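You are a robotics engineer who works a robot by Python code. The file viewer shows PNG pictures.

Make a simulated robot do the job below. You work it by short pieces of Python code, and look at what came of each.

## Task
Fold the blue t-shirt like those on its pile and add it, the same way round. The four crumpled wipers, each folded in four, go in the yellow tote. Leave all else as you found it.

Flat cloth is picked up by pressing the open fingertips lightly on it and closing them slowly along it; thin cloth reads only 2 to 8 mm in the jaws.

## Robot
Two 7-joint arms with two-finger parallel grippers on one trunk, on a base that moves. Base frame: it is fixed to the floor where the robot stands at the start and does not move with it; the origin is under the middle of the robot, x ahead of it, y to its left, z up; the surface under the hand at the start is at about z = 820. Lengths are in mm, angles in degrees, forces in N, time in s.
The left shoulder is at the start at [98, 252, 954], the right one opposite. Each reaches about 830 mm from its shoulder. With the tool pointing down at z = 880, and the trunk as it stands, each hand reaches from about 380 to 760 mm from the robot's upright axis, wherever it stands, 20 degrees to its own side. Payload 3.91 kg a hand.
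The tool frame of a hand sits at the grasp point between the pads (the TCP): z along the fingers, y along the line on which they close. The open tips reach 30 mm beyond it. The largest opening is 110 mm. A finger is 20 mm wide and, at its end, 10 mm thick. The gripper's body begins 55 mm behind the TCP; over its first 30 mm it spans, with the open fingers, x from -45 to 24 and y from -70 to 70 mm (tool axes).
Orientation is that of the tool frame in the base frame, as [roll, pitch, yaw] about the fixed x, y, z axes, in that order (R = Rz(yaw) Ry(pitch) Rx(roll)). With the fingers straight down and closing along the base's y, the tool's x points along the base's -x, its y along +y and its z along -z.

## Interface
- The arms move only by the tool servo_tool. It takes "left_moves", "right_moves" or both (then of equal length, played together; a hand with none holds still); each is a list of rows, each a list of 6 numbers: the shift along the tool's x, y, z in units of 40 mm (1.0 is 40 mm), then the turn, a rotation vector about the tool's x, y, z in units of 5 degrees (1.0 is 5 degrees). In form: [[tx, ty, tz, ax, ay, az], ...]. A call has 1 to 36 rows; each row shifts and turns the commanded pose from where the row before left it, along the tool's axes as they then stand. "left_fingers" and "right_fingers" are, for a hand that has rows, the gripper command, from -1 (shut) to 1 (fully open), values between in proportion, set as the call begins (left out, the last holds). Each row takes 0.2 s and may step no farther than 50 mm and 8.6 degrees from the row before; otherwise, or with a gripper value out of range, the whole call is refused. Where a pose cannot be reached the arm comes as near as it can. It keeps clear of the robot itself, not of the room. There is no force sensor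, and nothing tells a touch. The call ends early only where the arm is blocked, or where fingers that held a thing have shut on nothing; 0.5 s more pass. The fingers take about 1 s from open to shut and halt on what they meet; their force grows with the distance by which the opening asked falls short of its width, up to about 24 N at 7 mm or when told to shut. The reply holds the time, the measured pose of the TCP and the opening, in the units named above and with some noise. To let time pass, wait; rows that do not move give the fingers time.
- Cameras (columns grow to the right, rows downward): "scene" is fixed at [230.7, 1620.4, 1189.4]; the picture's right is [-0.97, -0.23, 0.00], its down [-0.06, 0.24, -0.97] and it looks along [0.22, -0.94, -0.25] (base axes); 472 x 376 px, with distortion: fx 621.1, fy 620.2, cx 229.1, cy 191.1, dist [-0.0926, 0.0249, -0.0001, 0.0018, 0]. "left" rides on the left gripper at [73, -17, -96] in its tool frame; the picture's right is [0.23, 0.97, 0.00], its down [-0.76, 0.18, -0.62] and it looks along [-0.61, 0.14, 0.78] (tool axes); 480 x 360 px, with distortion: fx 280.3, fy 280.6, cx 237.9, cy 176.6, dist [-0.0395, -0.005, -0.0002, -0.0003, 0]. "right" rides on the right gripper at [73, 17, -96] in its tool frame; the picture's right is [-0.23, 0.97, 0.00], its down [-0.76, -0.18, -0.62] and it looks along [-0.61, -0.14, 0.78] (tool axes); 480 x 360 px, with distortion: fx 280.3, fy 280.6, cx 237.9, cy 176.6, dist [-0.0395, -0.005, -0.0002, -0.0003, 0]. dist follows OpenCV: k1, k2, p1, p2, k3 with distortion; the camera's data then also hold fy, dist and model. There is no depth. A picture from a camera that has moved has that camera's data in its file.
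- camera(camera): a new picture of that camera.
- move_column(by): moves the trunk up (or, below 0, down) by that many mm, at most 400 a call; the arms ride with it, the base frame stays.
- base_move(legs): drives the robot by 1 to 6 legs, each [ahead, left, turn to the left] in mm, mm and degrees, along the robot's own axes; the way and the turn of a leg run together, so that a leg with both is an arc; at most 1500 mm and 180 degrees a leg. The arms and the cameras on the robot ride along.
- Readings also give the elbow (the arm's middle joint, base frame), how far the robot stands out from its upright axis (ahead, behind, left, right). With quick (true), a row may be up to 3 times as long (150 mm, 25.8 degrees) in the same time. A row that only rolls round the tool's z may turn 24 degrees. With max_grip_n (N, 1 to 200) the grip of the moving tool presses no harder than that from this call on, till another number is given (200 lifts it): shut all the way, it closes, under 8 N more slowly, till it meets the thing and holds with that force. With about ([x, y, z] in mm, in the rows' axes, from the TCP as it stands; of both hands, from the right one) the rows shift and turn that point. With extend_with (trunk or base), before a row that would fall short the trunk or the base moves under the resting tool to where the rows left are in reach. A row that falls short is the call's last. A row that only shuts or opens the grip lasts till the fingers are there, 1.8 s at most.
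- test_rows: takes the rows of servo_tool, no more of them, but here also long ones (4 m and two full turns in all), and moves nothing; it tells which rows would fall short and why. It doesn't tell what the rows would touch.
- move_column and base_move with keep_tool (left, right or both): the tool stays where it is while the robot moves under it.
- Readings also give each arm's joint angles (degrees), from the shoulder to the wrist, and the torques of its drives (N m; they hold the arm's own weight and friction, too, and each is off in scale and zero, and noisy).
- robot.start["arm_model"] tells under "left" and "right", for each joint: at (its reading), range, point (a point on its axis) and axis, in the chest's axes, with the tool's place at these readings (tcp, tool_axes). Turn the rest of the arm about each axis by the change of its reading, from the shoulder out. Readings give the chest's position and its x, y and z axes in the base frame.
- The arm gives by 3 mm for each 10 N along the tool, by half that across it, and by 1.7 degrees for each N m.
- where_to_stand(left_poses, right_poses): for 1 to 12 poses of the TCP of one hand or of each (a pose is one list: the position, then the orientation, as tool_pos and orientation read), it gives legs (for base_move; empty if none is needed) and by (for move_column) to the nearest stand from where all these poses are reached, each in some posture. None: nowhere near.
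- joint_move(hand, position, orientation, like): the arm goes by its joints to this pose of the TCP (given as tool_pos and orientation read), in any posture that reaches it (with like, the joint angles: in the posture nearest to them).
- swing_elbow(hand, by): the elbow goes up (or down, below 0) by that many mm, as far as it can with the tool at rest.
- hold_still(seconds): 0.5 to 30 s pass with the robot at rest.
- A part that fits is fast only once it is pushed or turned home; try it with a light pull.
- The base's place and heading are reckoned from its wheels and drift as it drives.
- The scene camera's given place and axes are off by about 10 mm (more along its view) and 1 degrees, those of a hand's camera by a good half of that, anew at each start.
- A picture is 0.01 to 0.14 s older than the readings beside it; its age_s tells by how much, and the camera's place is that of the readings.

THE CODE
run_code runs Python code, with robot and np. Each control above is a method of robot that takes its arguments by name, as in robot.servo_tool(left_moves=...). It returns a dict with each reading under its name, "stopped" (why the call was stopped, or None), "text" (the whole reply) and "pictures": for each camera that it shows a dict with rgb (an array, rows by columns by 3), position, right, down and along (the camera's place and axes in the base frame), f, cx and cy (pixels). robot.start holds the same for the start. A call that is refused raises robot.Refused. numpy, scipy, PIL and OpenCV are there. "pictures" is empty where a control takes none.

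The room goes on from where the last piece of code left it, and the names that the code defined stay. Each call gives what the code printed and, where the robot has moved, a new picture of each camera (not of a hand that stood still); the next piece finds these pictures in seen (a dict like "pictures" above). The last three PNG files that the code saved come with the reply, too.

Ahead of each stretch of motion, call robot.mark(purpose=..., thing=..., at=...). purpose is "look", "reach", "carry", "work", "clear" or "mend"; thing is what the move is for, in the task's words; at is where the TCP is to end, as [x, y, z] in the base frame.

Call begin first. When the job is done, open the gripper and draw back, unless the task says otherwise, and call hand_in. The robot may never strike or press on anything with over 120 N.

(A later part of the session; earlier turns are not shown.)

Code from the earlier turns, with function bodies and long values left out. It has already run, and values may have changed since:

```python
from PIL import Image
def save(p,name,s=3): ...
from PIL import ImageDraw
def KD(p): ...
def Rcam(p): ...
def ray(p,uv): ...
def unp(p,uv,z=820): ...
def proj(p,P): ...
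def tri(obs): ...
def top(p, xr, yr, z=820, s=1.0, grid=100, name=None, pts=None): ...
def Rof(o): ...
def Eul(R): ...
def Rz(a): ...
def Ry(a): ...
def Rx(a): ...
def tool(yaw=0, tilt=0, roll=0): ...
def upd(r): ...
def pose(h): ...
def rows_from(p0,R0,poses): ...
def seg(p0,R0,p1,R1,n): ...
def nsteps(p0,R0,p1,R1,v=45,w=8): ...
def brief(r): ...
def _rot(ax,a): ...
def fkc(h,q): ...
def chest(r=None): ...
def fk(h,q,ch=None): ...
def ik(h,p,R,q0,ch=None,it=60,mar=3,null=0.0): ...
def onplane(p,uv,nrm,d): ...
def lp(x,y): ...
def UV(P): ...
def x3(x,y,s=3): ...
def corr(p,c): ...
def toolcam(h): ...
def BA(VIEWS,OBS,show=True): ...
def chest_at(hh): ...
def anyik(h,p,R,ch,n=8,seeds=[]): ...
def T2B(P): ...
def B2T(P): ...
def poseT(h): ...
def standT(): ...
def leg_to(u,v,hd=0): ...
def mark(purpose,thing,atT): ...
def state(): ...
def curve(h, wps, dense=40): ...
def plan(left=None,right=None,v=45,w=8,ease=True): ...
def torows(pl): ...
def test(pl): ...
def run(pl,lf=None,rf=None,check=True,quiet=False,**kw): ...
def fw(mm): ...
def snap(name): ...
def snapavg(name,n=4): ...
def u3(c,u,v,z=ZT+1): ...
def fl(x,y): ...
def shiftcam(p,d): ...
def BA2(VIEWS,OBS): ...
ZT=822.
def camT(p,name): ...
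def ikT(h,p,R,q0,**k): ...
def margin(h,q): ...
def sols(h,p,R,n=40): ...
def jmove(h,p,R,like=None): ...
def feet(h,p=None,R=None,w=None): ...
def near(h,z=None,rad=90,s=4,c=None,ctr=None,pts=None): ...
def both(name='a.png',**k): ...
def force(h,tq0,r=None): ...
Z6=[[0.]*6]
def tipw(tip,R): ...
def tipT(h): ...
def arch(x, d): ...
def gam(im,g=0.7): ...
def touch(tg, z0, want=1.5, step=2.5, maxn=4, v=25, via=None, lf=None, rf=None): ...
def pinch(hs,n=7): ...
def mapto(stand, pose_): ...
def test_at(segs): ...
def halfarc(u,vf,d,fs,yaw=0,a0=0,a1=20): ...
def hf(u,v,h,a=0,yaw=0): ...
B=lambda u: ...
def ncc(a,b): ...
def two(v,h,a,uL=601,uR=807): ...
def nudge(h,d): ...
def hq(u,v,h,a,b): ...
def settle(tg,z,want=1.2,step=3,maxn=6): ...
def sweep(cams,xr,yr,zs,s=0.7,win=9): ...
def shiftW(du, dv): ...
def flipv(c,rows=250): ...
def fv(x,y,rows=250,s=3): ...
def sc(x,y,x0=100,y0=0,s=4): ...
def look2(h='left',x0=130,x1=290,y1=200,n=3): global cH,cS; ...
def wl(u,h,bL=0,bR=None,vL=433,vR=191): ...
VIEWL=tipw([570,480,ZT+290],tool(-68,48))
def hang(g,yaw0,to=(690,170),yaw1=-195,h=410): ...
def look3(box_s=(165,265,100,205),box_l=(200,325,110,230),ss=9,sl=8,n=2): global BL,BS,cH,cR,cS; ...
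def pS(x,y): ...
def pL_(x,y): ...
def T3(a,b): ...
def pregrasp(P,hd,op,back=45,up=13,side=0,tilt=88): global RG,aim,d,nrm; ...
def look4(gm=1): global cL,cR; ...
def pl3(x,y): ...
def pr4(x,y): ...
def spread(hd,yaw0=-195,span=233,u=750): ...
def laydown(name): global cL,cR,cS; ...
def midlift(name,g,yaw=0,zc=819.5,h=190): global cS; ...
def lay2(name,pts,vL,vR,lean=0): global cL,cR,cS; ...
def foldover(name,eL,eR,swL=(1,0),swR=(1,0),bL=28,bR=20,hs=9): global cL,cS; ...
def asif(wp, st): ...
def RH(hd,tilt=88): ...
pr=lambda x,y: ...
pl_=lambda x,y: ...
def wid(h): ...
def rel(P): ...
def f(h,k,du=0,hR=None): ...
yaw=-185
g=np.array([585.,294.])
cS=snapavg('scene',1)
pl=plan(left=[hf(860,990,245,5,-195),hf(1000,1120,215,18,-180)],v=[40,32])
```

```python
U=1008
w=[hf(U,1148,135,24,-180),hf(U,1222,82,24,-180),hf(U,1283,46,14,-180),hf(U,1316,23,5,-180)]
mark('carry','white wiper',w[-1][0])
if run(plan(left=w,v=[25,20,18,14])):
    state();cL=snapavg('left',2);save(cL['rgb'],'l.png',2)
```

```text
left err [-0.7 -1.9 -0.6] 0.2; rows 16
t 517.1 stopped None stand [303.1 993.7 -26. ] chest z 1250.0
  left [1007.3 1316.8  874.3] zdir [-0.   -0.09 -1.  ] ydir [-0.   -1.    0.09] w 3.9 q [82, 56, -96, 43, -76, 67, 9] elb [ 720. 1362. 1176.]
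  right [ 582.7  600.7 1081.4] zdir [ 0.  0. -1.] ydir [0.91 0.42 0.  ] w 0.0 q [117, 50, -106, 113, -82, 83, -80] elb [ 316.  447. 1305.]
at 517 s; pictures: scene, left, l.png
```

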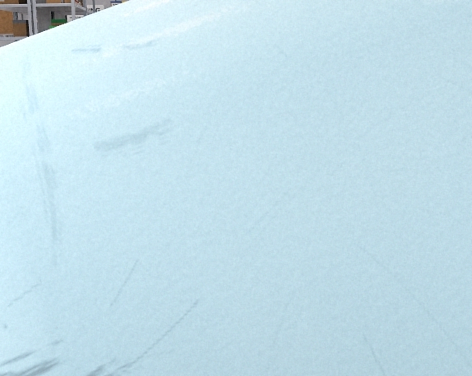

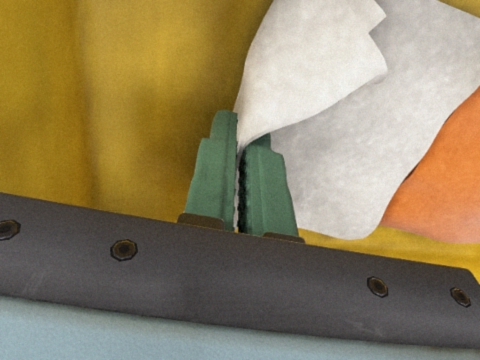

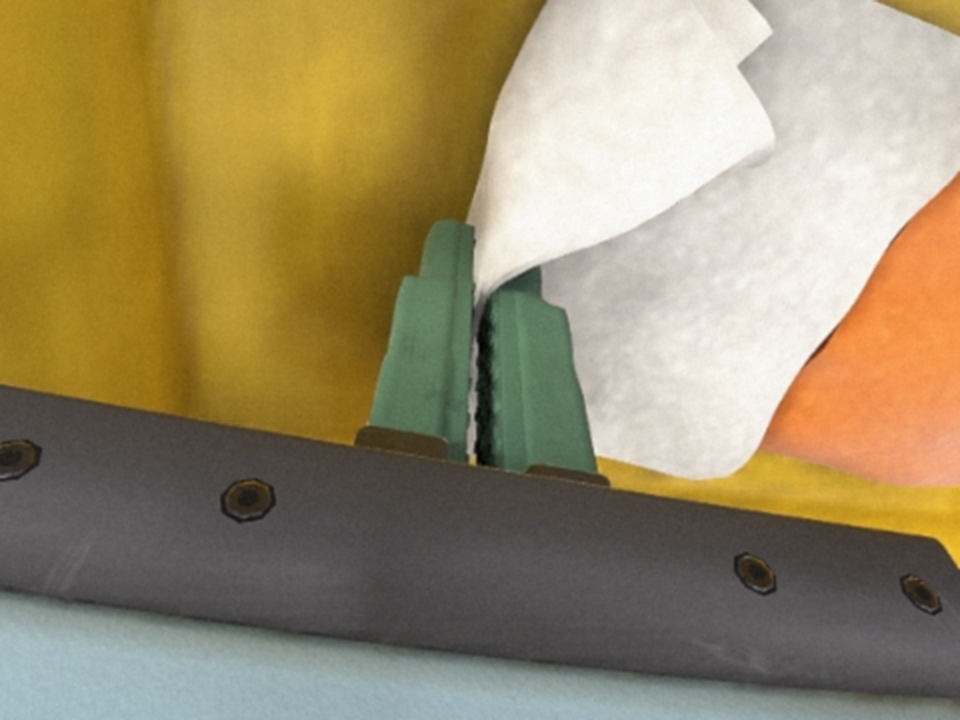

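```python
print('wall foot',unp(cL,[(78,10),(85,100),(95,190)],ZT+3).round(0))
print('loose',unp(cL,[(478,88),(412,175),(380,228),(440,0)],ZT+12).round(0))
for z in (840,860,880): print(z,unp(cL,[(386,75),(385,16),(370,35),(272,2),(245,60),(243,150)],z).round(0).tolist())
print(cL['position'].round(0))
```

```text
wall foot [[1041. 1394.  825.]
 [ 998. 1394.  825.]
 [ 934. 1394.  825.]]
loose [[1052. 1191.  834.]
 [ 990. 1191.  834.]
 [ 937. 1183.  834.]
 [1082. 1241.  834.]]
840 [[1047.0, 1251.0, 840.0], [1070.0, 1266.0, 840.0], [1061.0, 1268.0, 840.0], [1063.0, 1314.0, 840.0], [1039.0, 1319.0, 840.0], [992.0, 1309.0, 840.0]]
860 [[1051.0, 1265.0, 860.0], [1071.0, 1277.0, 860.0], [1063.0, 1280.0, 860.0], [1065.0, 1318.0, 860.0], [1045.0, 1323.0, 860.0], [1005.0, 1314.0, 860.0]]
880 [[1056.0, 1279.0, 880.0], [1071.0, 1289.0, 880.0], [1065.0, 1291.0, 880.0], [1067.0, 1322.0, 880.0], [1050.0, 1326.0, 880.0], [1018.0, 1318.0, 880.0]]
[1074. 1340.  967.]
at 517 s; pictures: none, as the robot has not moved
```

```python
mark('clear','white wiper',[1060,1270,1060])
upd(robot.servo_tool(left_moves=Z6,left_fingers=fw(20)))
w=[hf(1014,1334,15,0,-180),hf(1028,1354,14,0,-180),hf(1032,1354,90,0,-180),hf(1050,1285,190,0,-172)]
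if run(plan(left=w,v=[12,12,25,40])):
    state();cL=snapavg('left',3)
    Image.fromarray(gam(top(cL,(880,1130),(1120,1420),z=ZT+10,s=3,grid=50),1.4)).save('a.png')
```

```text
left err [ 0.5  0.6 -0.8] 0.4; rows 11
t 520.4 stopped None stand [303.  993.8 -26. ] chest z 1249.9
  left [1050.5 1285.6 1041.2] zdir [-0.01 -0.   -1.  ] ydir [ 0.14 -0.99  0.  ] w 20.1 q [102, 50, -97, 37, -84, 87, 21] elb [ 746. 1323. 1247.]
  right [ 582.7  600.7 1081.1] zdir [ 0.  0. -1.] ydir [0.91 0.42 0.  ] w 0.0 q [117, 50, -106, 113, -82, 83, -80] elb [ 317.  447. 1305.]
at 520 s; pictures: scene, left, a.png
```

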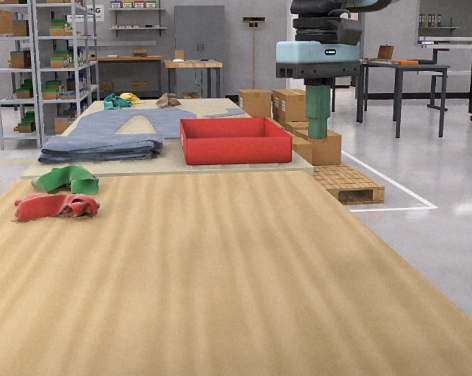

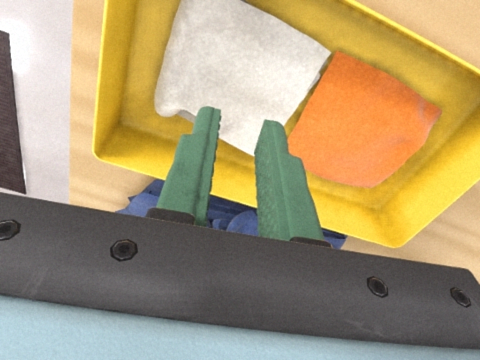

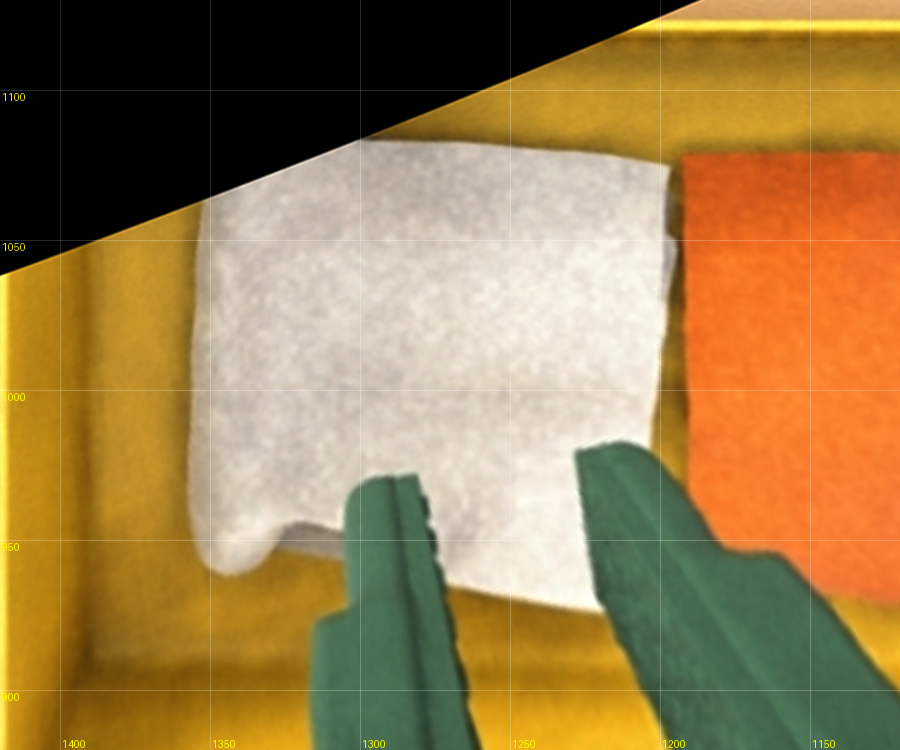

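```python
st=(315,250,0)
def fromstand(wp,st):
    # pose to take now so that, after driving to st, the hand is at wp
    return asif(wp,st)
DU=133
VL=(VIEWL[0]+[DU,0,0],VIEWL[1])
wl=fromstand(VL,st);wr=fromstand(tipw([830,110,ZT+245],tool(0,22)),st)
pL,RL=poseT('left');pR,RR=poseT('right')
pl=plan(left=[tipw([930,1200,ZT+260],tool(-150,5)),wl],right=seg(pR,RR,*wr,2),v=48,w=8.4)
mark('reach','red wiper',[820,110,1095])
if run(pl,lf=fw(50),rf=1):
    state()
```

```text
left err [-1.6  0.2  0. ] 0.2; right err [-0.2  0.1 -0.3] 0.2; rows 13
t 523.4 stopped None stand [303.  993.8 -26. ] chest z 1250.1
  left [ 752.6 1052.6 1132.1] zdir [-0.05 -0.74 -0.67] ydir [ 1.   -0.07  0.  ] w 50.1 q [108, 83, -95, 128, -65, 48, 149] elb [ 637. 1476. 1253.]
  right [ 694.   647.  1094.5] zdir [ 0.34 -0.17 -0.93] ydir [0.44 0.9  0.  ] w 109.8 q [116, 35, -105, 108, -101, 74, -105] elb [ 392.  487. 1317.]
at 523 s; pictures: scene, right, left
```

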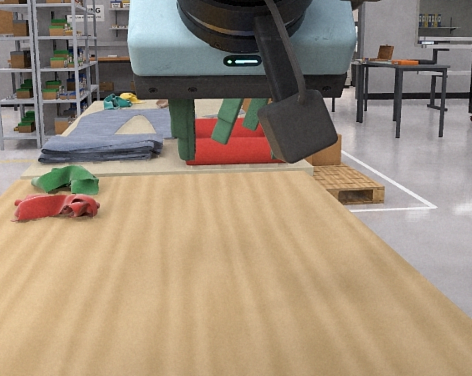

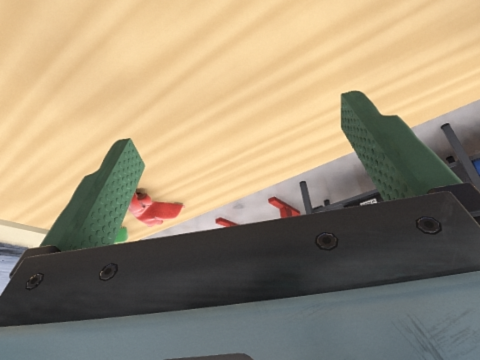

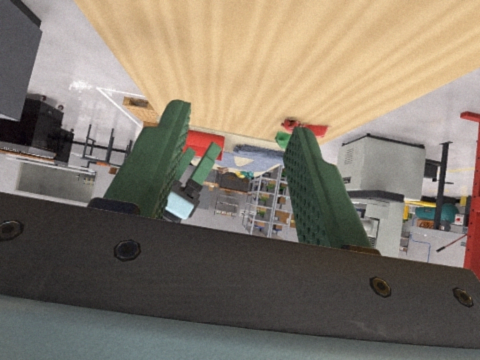

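```python
upd(robot.base_move(legs=[leg_to(312,250,0)]));state()
cR=snapavg('right',5);cS=snapavg('scene',5);cL=snapavg('left',3)
Image.fromarray(top(cR,(880,1180),(-60,260),z=ZT+10,s=3.2,grid=50)).save('a.png')
save(cS['rgb'][155:235,5:115],'s.png',9)
for h in('left','right'):
    p,R=poseT(h);w=wid(h);print(h,[proj(cS,p+30*R[:,2]+s*(w/2+5)*R[:,1])[0].round(1) for s in(-1,1)])
```

```text
t 530.2 stopped None stand [330.8 277.4   0.7] chest z 1250.2
  left [ 704.8  529.7 1131.9] zdir [ 0.28 -0.69 -0.67] ydir [0.93 0.38 0.  ] w 50.1 q [108, 82, -95, 128, -65, 48, 148] elb [ 413.  856. 1253.]
  right [ 833.   139.7 1094.9] zdir [ 0.38  0.   -0.93] ydir [-0.01  1.   -0.  ] w 109.8 q [116, 35, -105, 108, -101, 74, -105] elb [ 633. -139. 1317.]
left [array([230.9,  87.8]), array([195.3,  89.3])]
right [array([136.2,  96.2]), array([134.6, 101.2])]
at 530 s; pictures: scene, right, left, a.png, s.png
```

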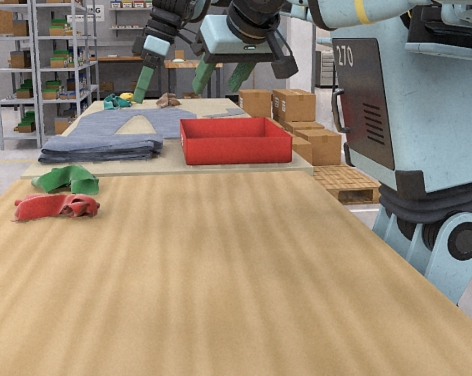

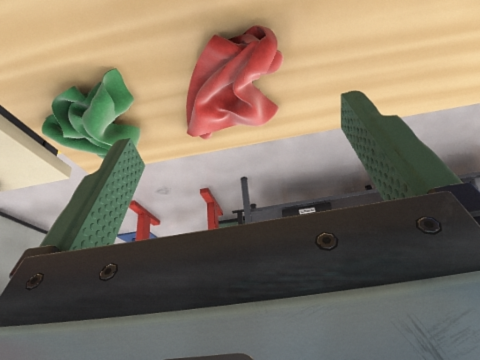

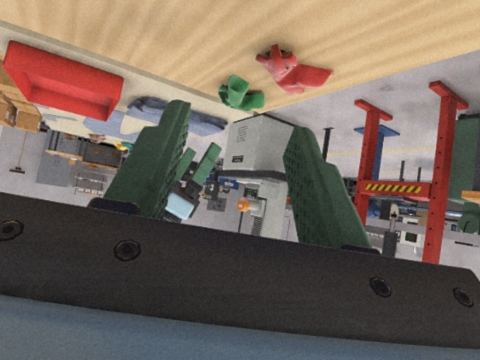

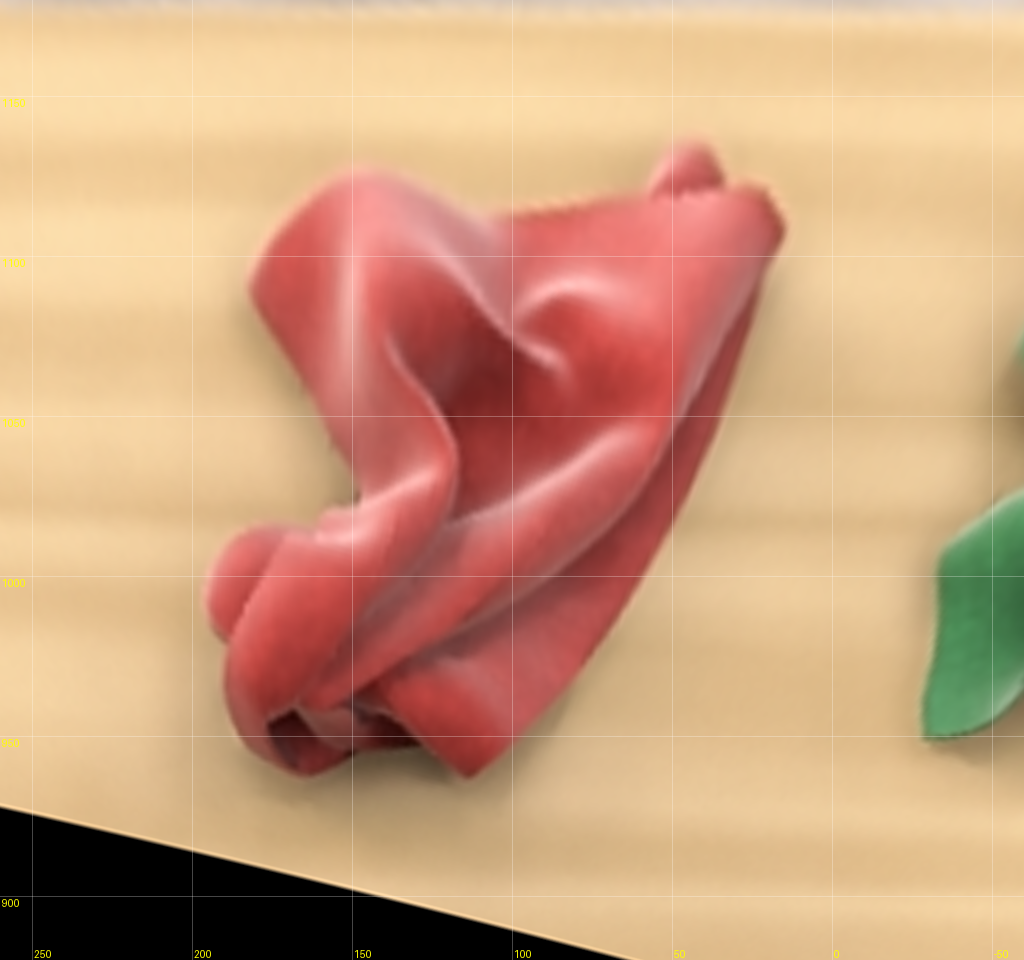

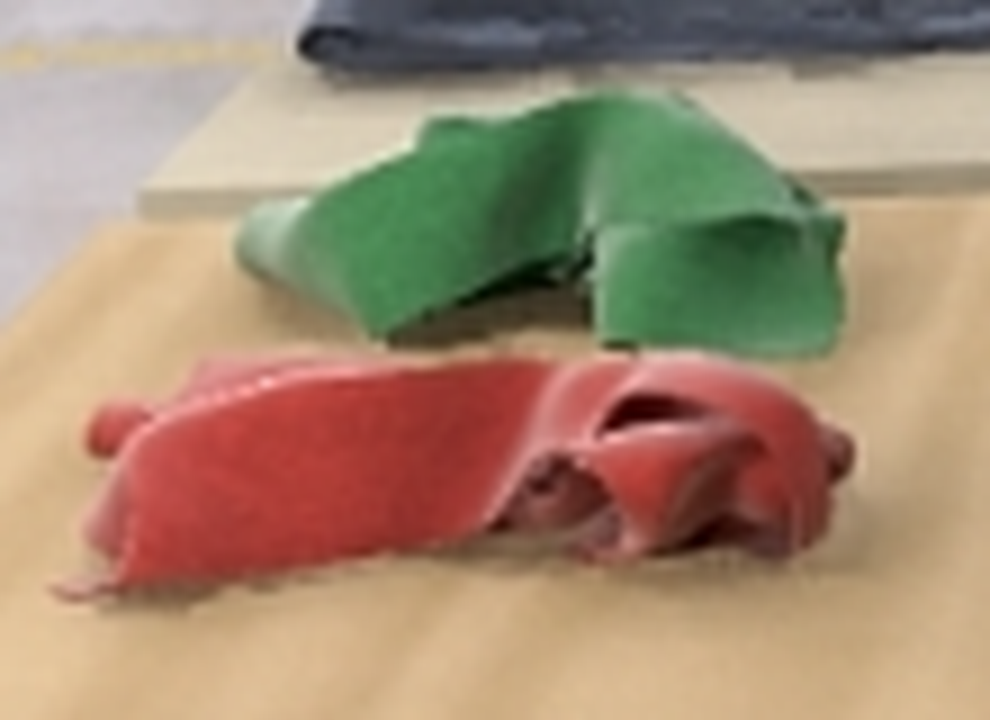

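```python
save(gam(cR['rgb'][::-1,::-1][360-150:360-15,480-300:480-170],0.9),'r.png',8)
save(flipv(cL)[::1][255:330,130:240] if False else cL['rgb'][::-1,::-1][255:330,135:270],'l.png',9)
im=Image.fromarray(cS['rgb'][60:115,120:260]).resize((140*8,55*8),Image.LANCZOS);dr=ImageDraw.Draw(im)
for h in('left','right'):
    p,R=poseT(h);w=wid(h)
    for s in(-1,1):
        q=(proj(cS,p+30*R[:,2]+s*(w/2+5)*R[:,1])[0]-[120,60]+.5)*8;dr.ellipse([q[0]-5,q[1]-5,q[0]+5,q[1]+5],outline=(255,0,255))
im.save('s.png')
```

```text
at 530 s; pictures: r.png, l.png, s.png
```

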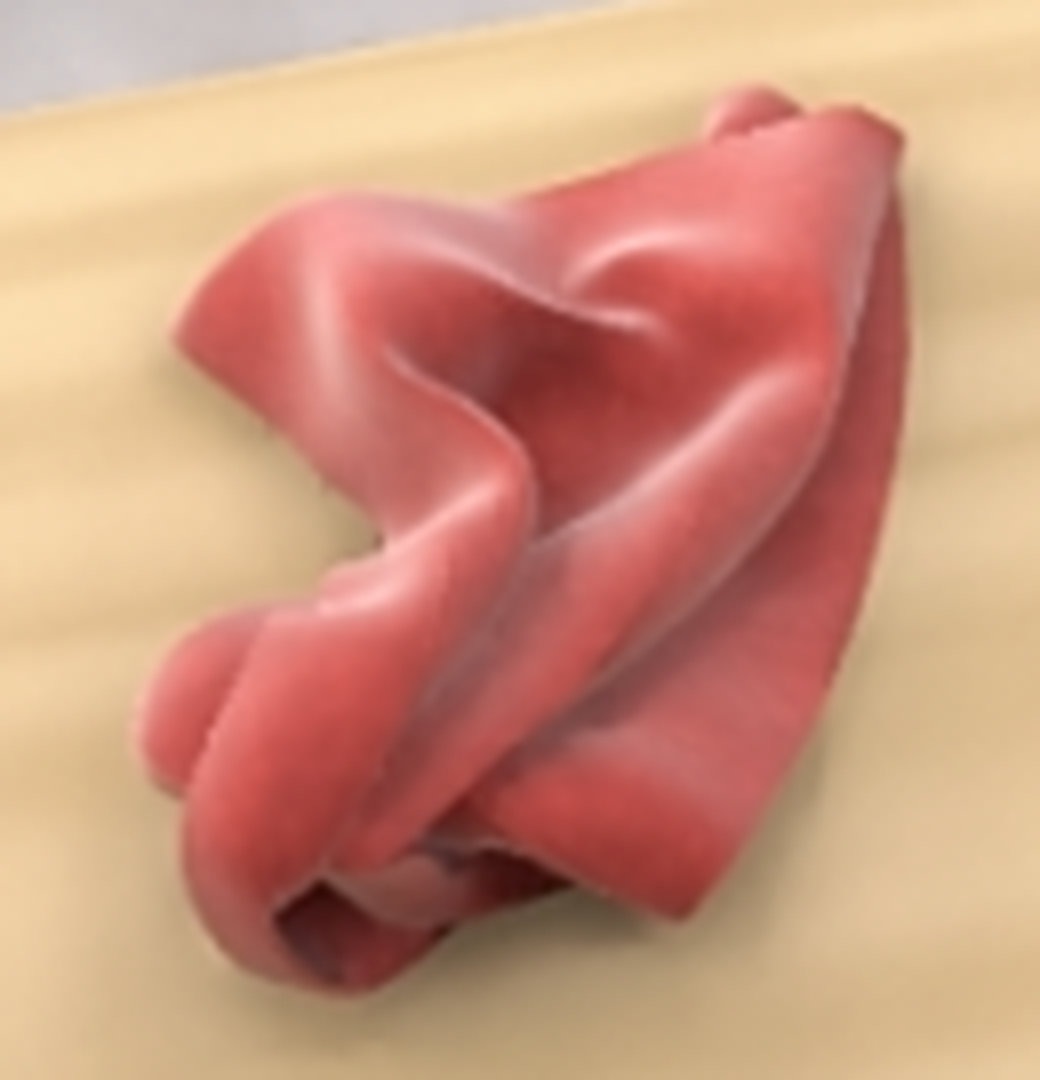

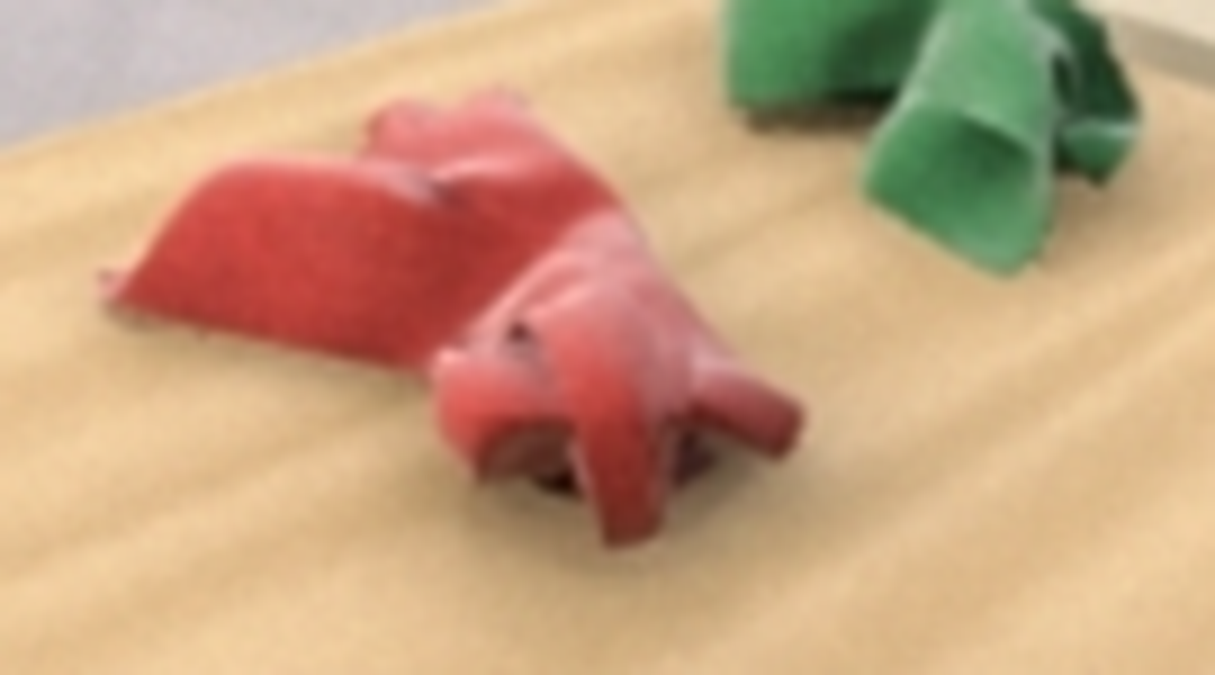

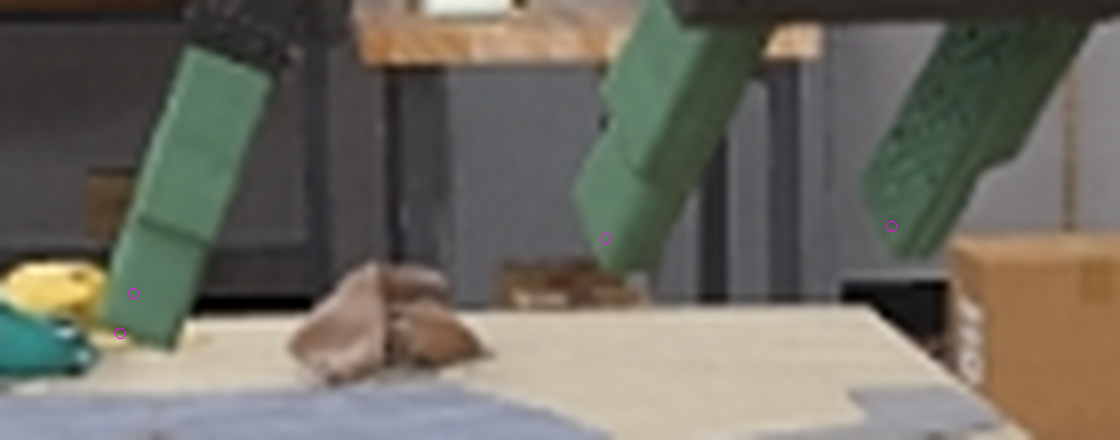

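```python
mark('reach','red wiper',[960,100,853])
yaw0=-128
pl=plan(right=[tipw([890,120,ZT+190],tool(-60,10)),hf(952,98,75,0,yaw0)],v=[45,35],w=8.4)
if run(pl,rf=fw(38)):
    state();cR2=snapavg('right',5)
    Image.fromarray(gam(near('right',rad=75,s=6,c=cR2,z=ZT+8),0.9)).save('a.png');save(gam(cR2['rgb'][:240,80:400],0.9),'r.png',3)
```

```text
right err [ 0.  -1.1 -0.3] 0.2; rows 17
t 534.1 stopped None stand [330.8 277.2   0.7] chest z 1250.1
  left [ 704.9  528.9 1132.1] zdir [ 0.28 -0.69 -0.67] ydir [0.93 0.38 0.  ] w 50.1 q [108, 83, -95, 128, -65, 48, 148] elb [ 413.  856. 1252.]
  right [952.   96.9 926.7] zdir [-0.  0. -1.] ydir [ 0.79 -0.62 -0.  ] w 37.8 q [93, 14, -103, 42, -84, 75, -23] elb [ 678.  -21. 1195.]
at 534 s; pictures: scene, right, a.png, r.png
```

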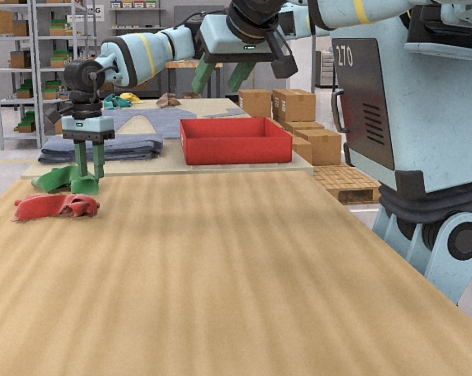

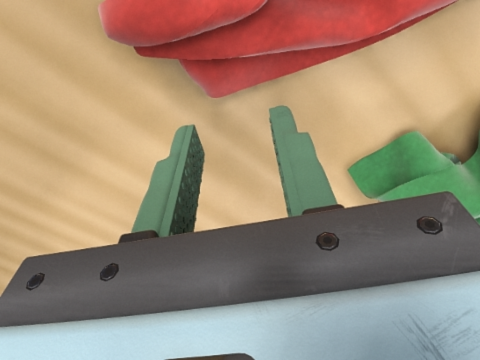

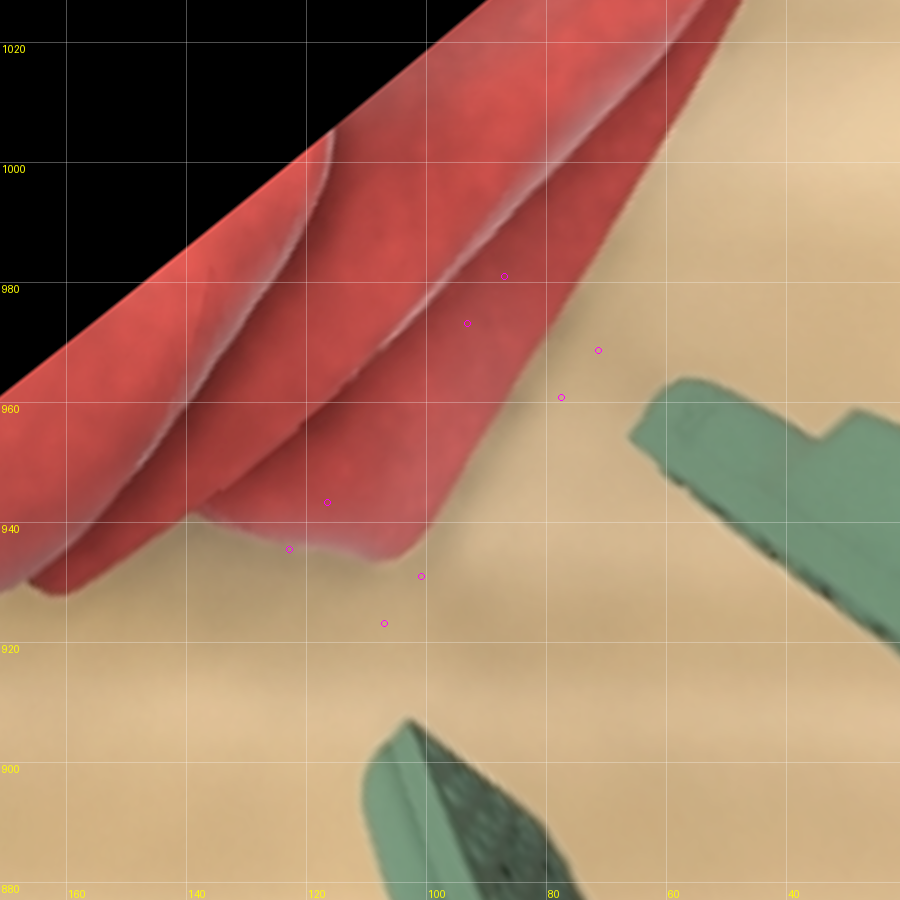

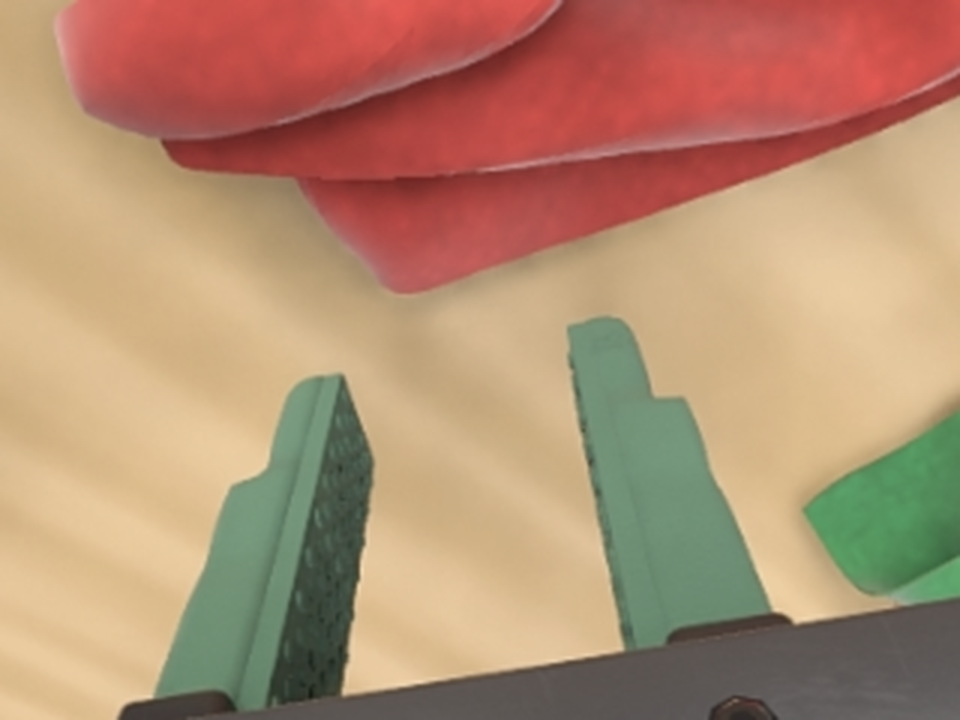

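```python
r1=lambda x,y:(479-(180+x/8-.5),359-(210+y/8-.5))
l1=lambda x,y:(479-(135+x/9-.5),359-(255+y/9-.5))
r2=lambda x,y:(80+x/3-.5,y/3-.5)
print('tip',tri([(cR,r1(680,920)),(cL,l1(783,460))]))
print('tip on table',unp(cR,r1(680,920),ZT+1).round(0),unp(cL,l1(783,460),ZT+1).round(0))
print('shoulder',tri([(cR,r1(738,845)),(cR2,r2(405,293))]),tri([(cL,l1(803,412)),(cR2,r2(405,293))]))
print('ridge end',tri([(cR,r1(345,872)),(cR2,r2(168,155))]))
# long edge and ridge boundary by epipolar search
def curve_tri(c1,pts1,c2,poly2):
    poly2=np.array(poly2,float);t=np.linspace(0,len(poly2)-1,200);P2=np.c_[np.interp(t,range(len(poly2)),poly2[:,0]),np.interp(t,range(len(poly2)),poly2[:,1])]
    for a in pts1:
        b=min((tri([(c1,a),(c2,q)]) for q in P2),key=lambda r:np.abs(r[1]).sum());print(b[0].round(0),np.abs(b[1]).sum().round(1))
print('long edge');curve_tri(cR2,[r2(450,283),r2(550,250),r2(650,217),r2(750,182)],cR,[r1(*q) for q in[(690,910),(740,840),(800,740),(850,640),(885,520),(908,380)]])
print('ridge');curve_tri(cR2,[r2(350,178),r2(480,172),r2(600,158),r2(750,138)],cR,[r1(*q) for q in[(390,860),(460,800),(540,730),(640,655),(740,560),(820,460)]])
```

```text
tip (array([937.95008326, 113.18290183, 826.75240573]), [array([-0.7, -1.7]), array([0.7, 0.7])])
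tip on table [943. 113. 823.] [939. 109. 823.]
shoulder (array([940.14147118, 104.57614281, 842.68566738]), [array([ 0.9, -0.3]), array([1.4, 1.1])]) (array([937.43486932, 104.44244839, 834.78445348]), [array([-0.1,  0. ]), array([-0. , -0.4])])
ridge end (array([940.14193634, 162.13748253, 858.53117608]), [array([-1.3,  0.1]), array([-2.3, -1.8])])
long edge
[947.  98. 839.] 0.3
[966.  84. 832.] 0.3
[986.  69. 827.] 0.0
[1006.   56.  825.] 0.0
ridge
[958. 131. 857.] 0.3
[973. 111. 850.] 0.3
[990.  92. 844.] 0.0
[1013.   69.  838.] 0.0
at 534 s; pictures: none, as the robot has not moved
```

```python
g=np.array([955.,103.5]);yaw0=-127
mark('reach','red wiper',[*g,854])
run(plan(right=[hf(*g,22,0,yaw0)],v=22))
z=settle({'right':(g,tool(yaw0))},{'right':821.5},want=1.2)
c0=snapavg('right',2)
pinch(['right']);pinch(['right'],200)
cR2=snapavg('right',3)
save(gam(np.hstack([c0['rgb'][:220,110:370],cR2['rgb'][:220,110:370]]),0.9),'r.png',3)
```

```text
right err [-0.6 -0.1  0.3] 0.3; rows 4
give {'right': 5.5} tip z {'right': 827.0}
pinch {'right': 19.5} None 538.9
pinch {'right': 6.3} None 539.8
at 540 s; pictures: scene, right, r.png
```

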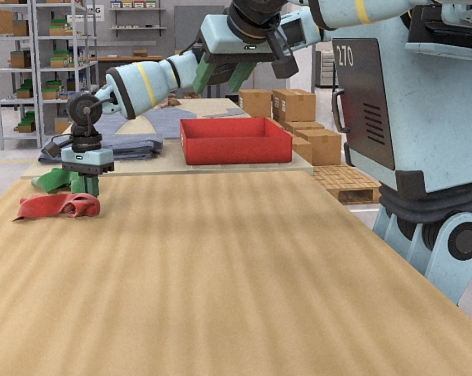

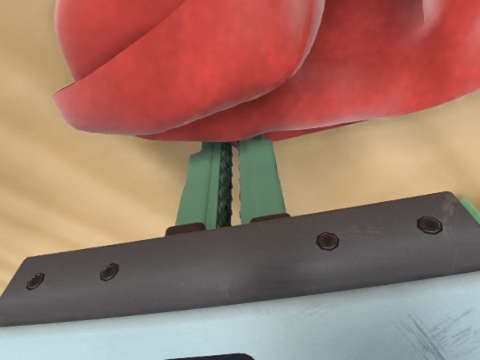

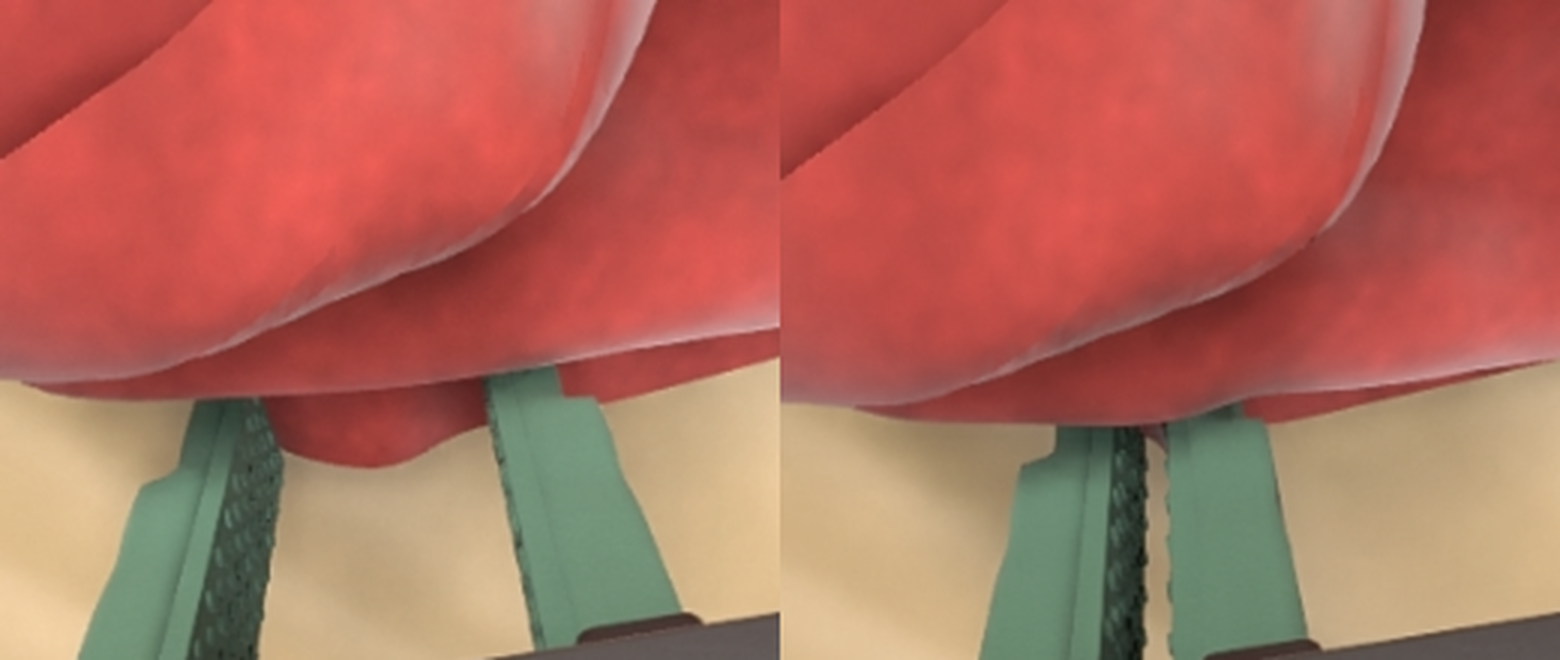

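```python
OU,OV=146,28
pl=hang(g,yaw0,to=(690+OU,170+OV),yaw1=-200);pl.pop('left')
mark('work','red wiper',pl['right'][-1][0])
if run(pl):
    upd(robot.hold_still(seconds=4));state()
    look3(box_s=(80,210,40,220),box_l=(170,330,40,230),ss=6,sl=5,n=2)
    cR=snapavg('right',2);save(gam(cR['rgb'][:160,150:320],1.0),'r.png',5)
```

```text
right err [ 1.2  0.6 -6.2] 0.4; rows 19
t 548.3 stopped None stand [330.8 277.2   0.7] chest z 1250.1
  left [ 705.2  529.2 1131.9] zdir [ 0.28 -0.69 -0.67] ydir [0.93 0.38 0.  ] w 50.1 q [108, 82, -95, 128, -65, 48, 148] elb [ 413.  856. 1253.]
  right [ 837.3  198.4 1255.8] zdir [-0.01 -0.   -1.  ] ydir [-0.34 -0.94  0.  ] w 3.3 q [128, 16, -98, 71, -65, 98, 76] elb [ 646.  -36. 1391.]
at 549 s; pictures: scene, right, s.png, l.png, r.png
```

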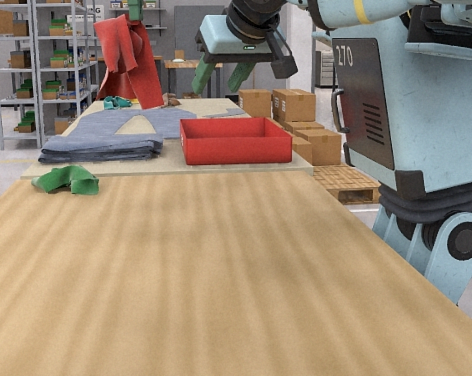

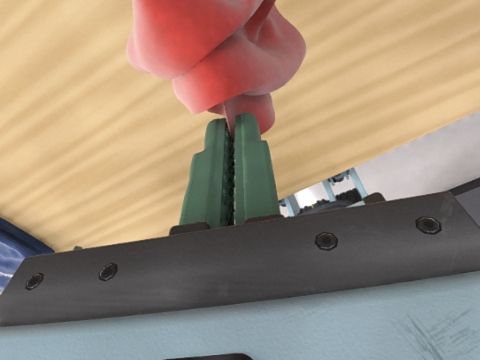

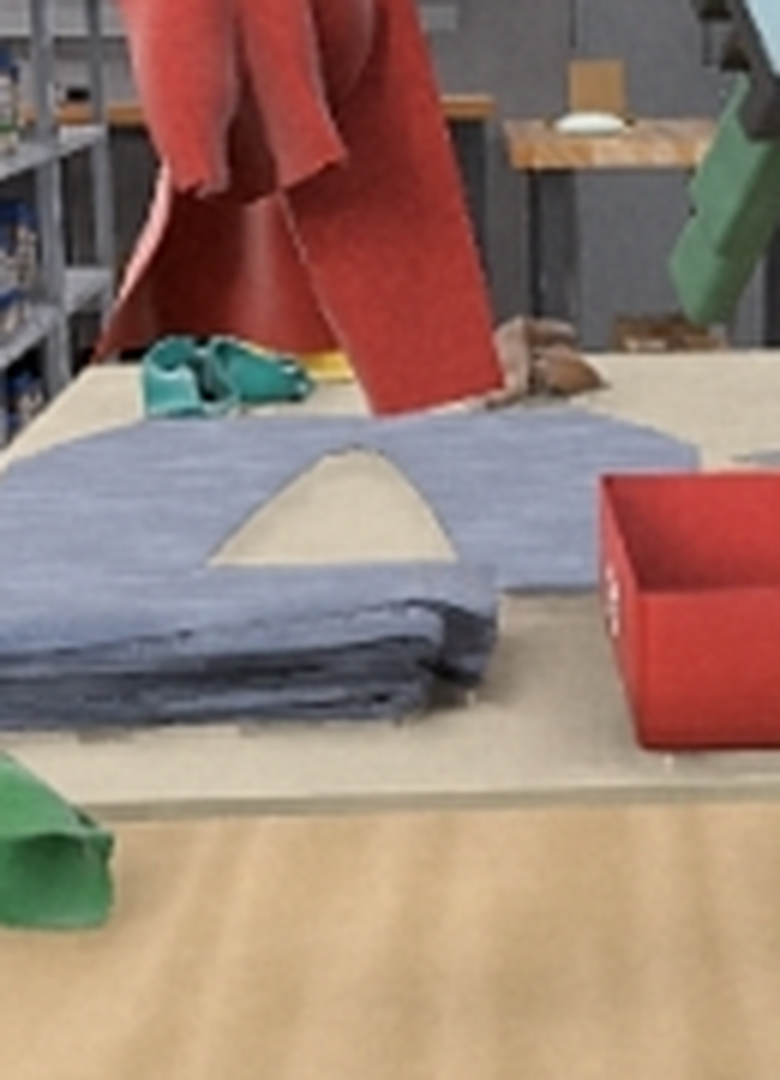

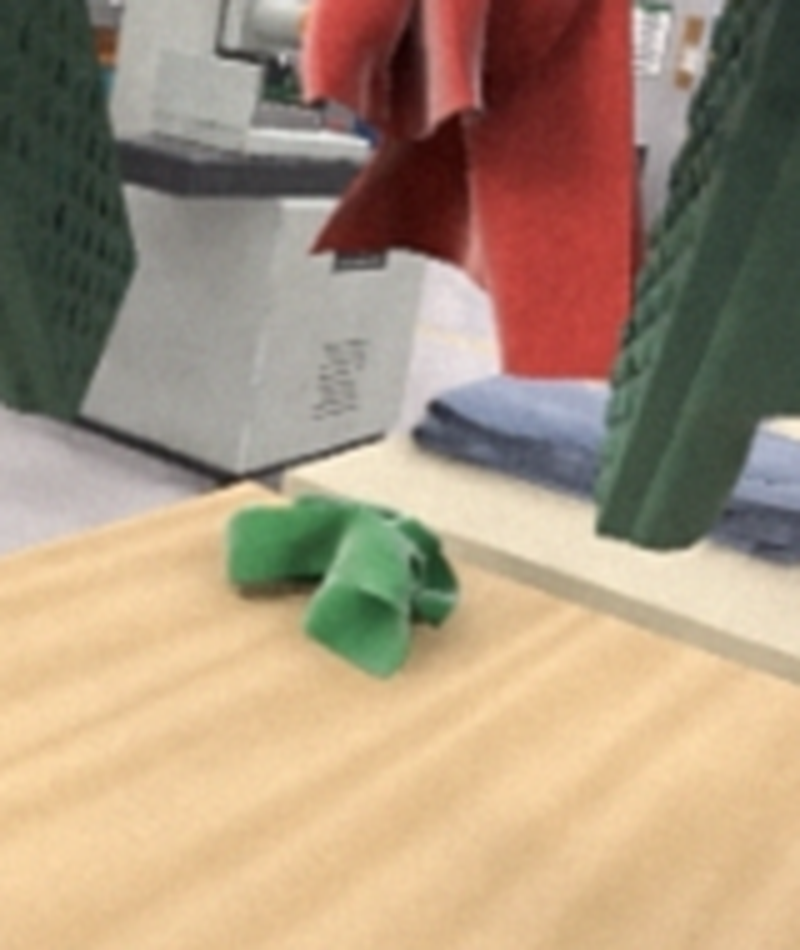

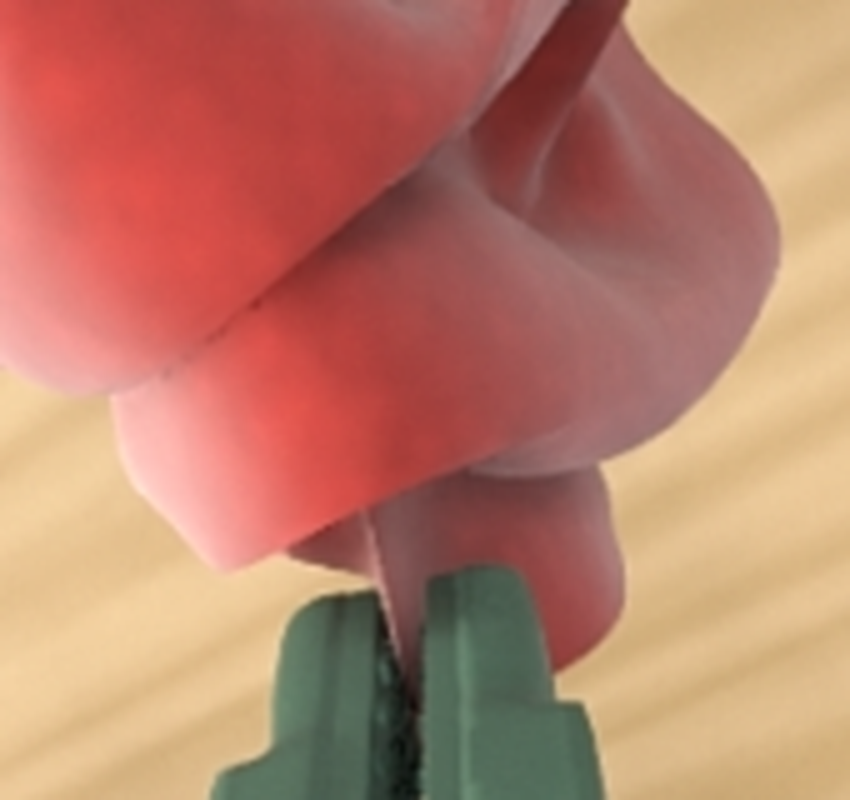

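```python
cS=snapavg('scene',6);cH=snapavg('left',4)
save(gam(cS['rgb'][0:120,80:180],0.85),'s.png',9);save(gam(flipv(cH)[0:130,200:330],0.85),'l.png',7)
```

```text
at 549 s; pictures: s.png, l.png
```

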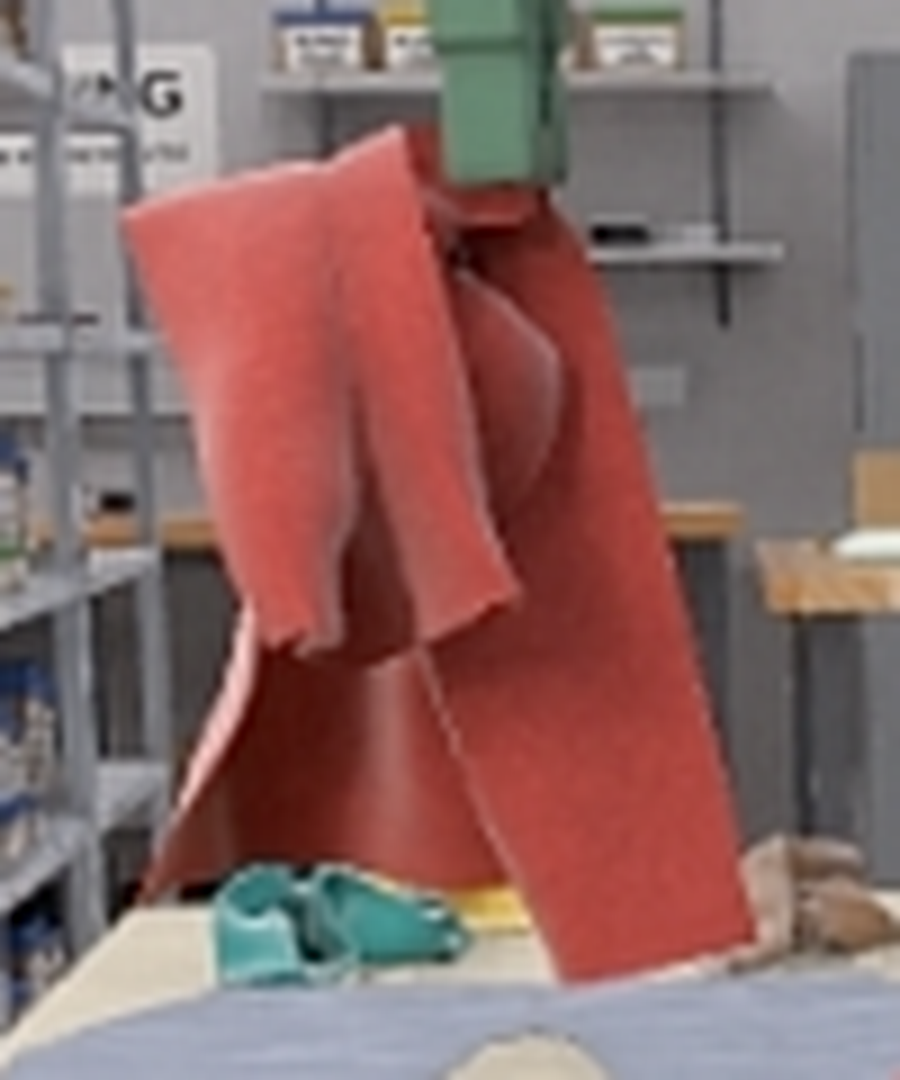

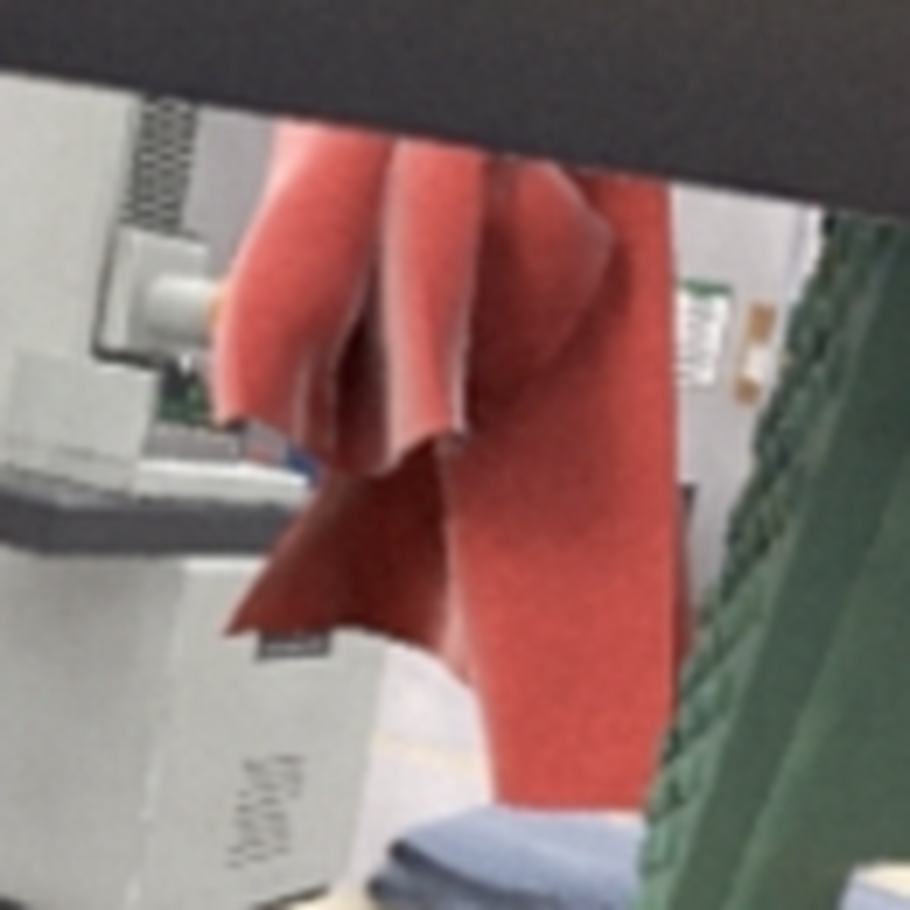

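```python
BS=(80,0,9);BL=(200,0,7)
K2=T3((138,905),(228,632));K1=T3((562,980),(497,805));a=T3((420,650),(440,455));b=T3((245,620),(318,490));c=T3((518,597),(465,432));d_=T3((262,645),(225,420))
print(tipT('right'))
```

```text
(138, 905) (228, 632) [ 925.  168. 1069.] [array([-0. , -0.2]), array([ 0. , -0.2])] dist 183.0 right cam [[206. -68.]]
(562, 980) (497, 805) [ 830.  186. 1050.] [array([0.3, 0.8]), array([0., 1.])] dist 177.0 right cam [[248.  46.]]
(420, 650) (440, 455) [ 858.  195. 1127.] [array([-0. , -1.2]), array([ 0.3, -1.3])] dist 101.0 right cam [[223.  44.]]
(245, 620) (318, 490) [ 896.  184. 1123.] [array([0.5, 4.5]), array([-0.7,  4.8])] dist 120.0 right cam [[205. -14.]]
(518, 597) (465, 432) [ 835.  231. 1137.] [array([0. , 0.1]), array([-0. ,  0.1])] dist 95.0 right cam [[201.  98.]]
(262, 645) (225, 420) [ 888.  247. 1129.] [array([-0. , -0.2]), array([ 0. , -0.2])] dist 120.0 right cam [[144.  49.]]
[ 837.13652474  198.30692441 1225.800594  ]
at 549 s; pictures: none, as the robot has not moved
```

```python
mark('reach','red wiper',[880,310,1075])
pl=plan(right=[tipw([836,198,1226],tool(-120))],left=[tipw([800,440,1095],tool(-74,66))],w=7,v=30)
if run(pl,lf=fw(40)):
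    upd(robot.hold_still(seconds=2));state()
    look3(box_s=(70,190,0,130),box_l=(150,330,30,200),ss=8,sl=6,n=3)
    cR=snapavg('right',2);save(gam(cR['rgb'][:160,120:340],1.0),'r.png',4)
```

```text
left err [-0.1  0.2 -0.1] 0.2; right err [ 0. -0.  0.] 0.3; rows 13
t 554.0 stopped None stand [330.8 277.2   0.7] chest z 1250.6
  left [ 792.3  466.6 1106.9] zdir [ 0.25 -0.88 -0.41] ydir [ 0.96  0.28 -0.  ] w 39.9 q [90, 66, -88, 110, -42, 34, 117] elb [ 502.  822. 1218.]
  right [ 836.   198.  1255.9] zdir [ 0. -0. -1.] ydir [ 0.87 -0.5   0.01] w 3.3 q [123, 17, -90, 72, -72, 102, -2] elb [ 653.  -39. 1371.]
at 554 s; pictures: scene, right, left, s.png, l.png, r.png
```

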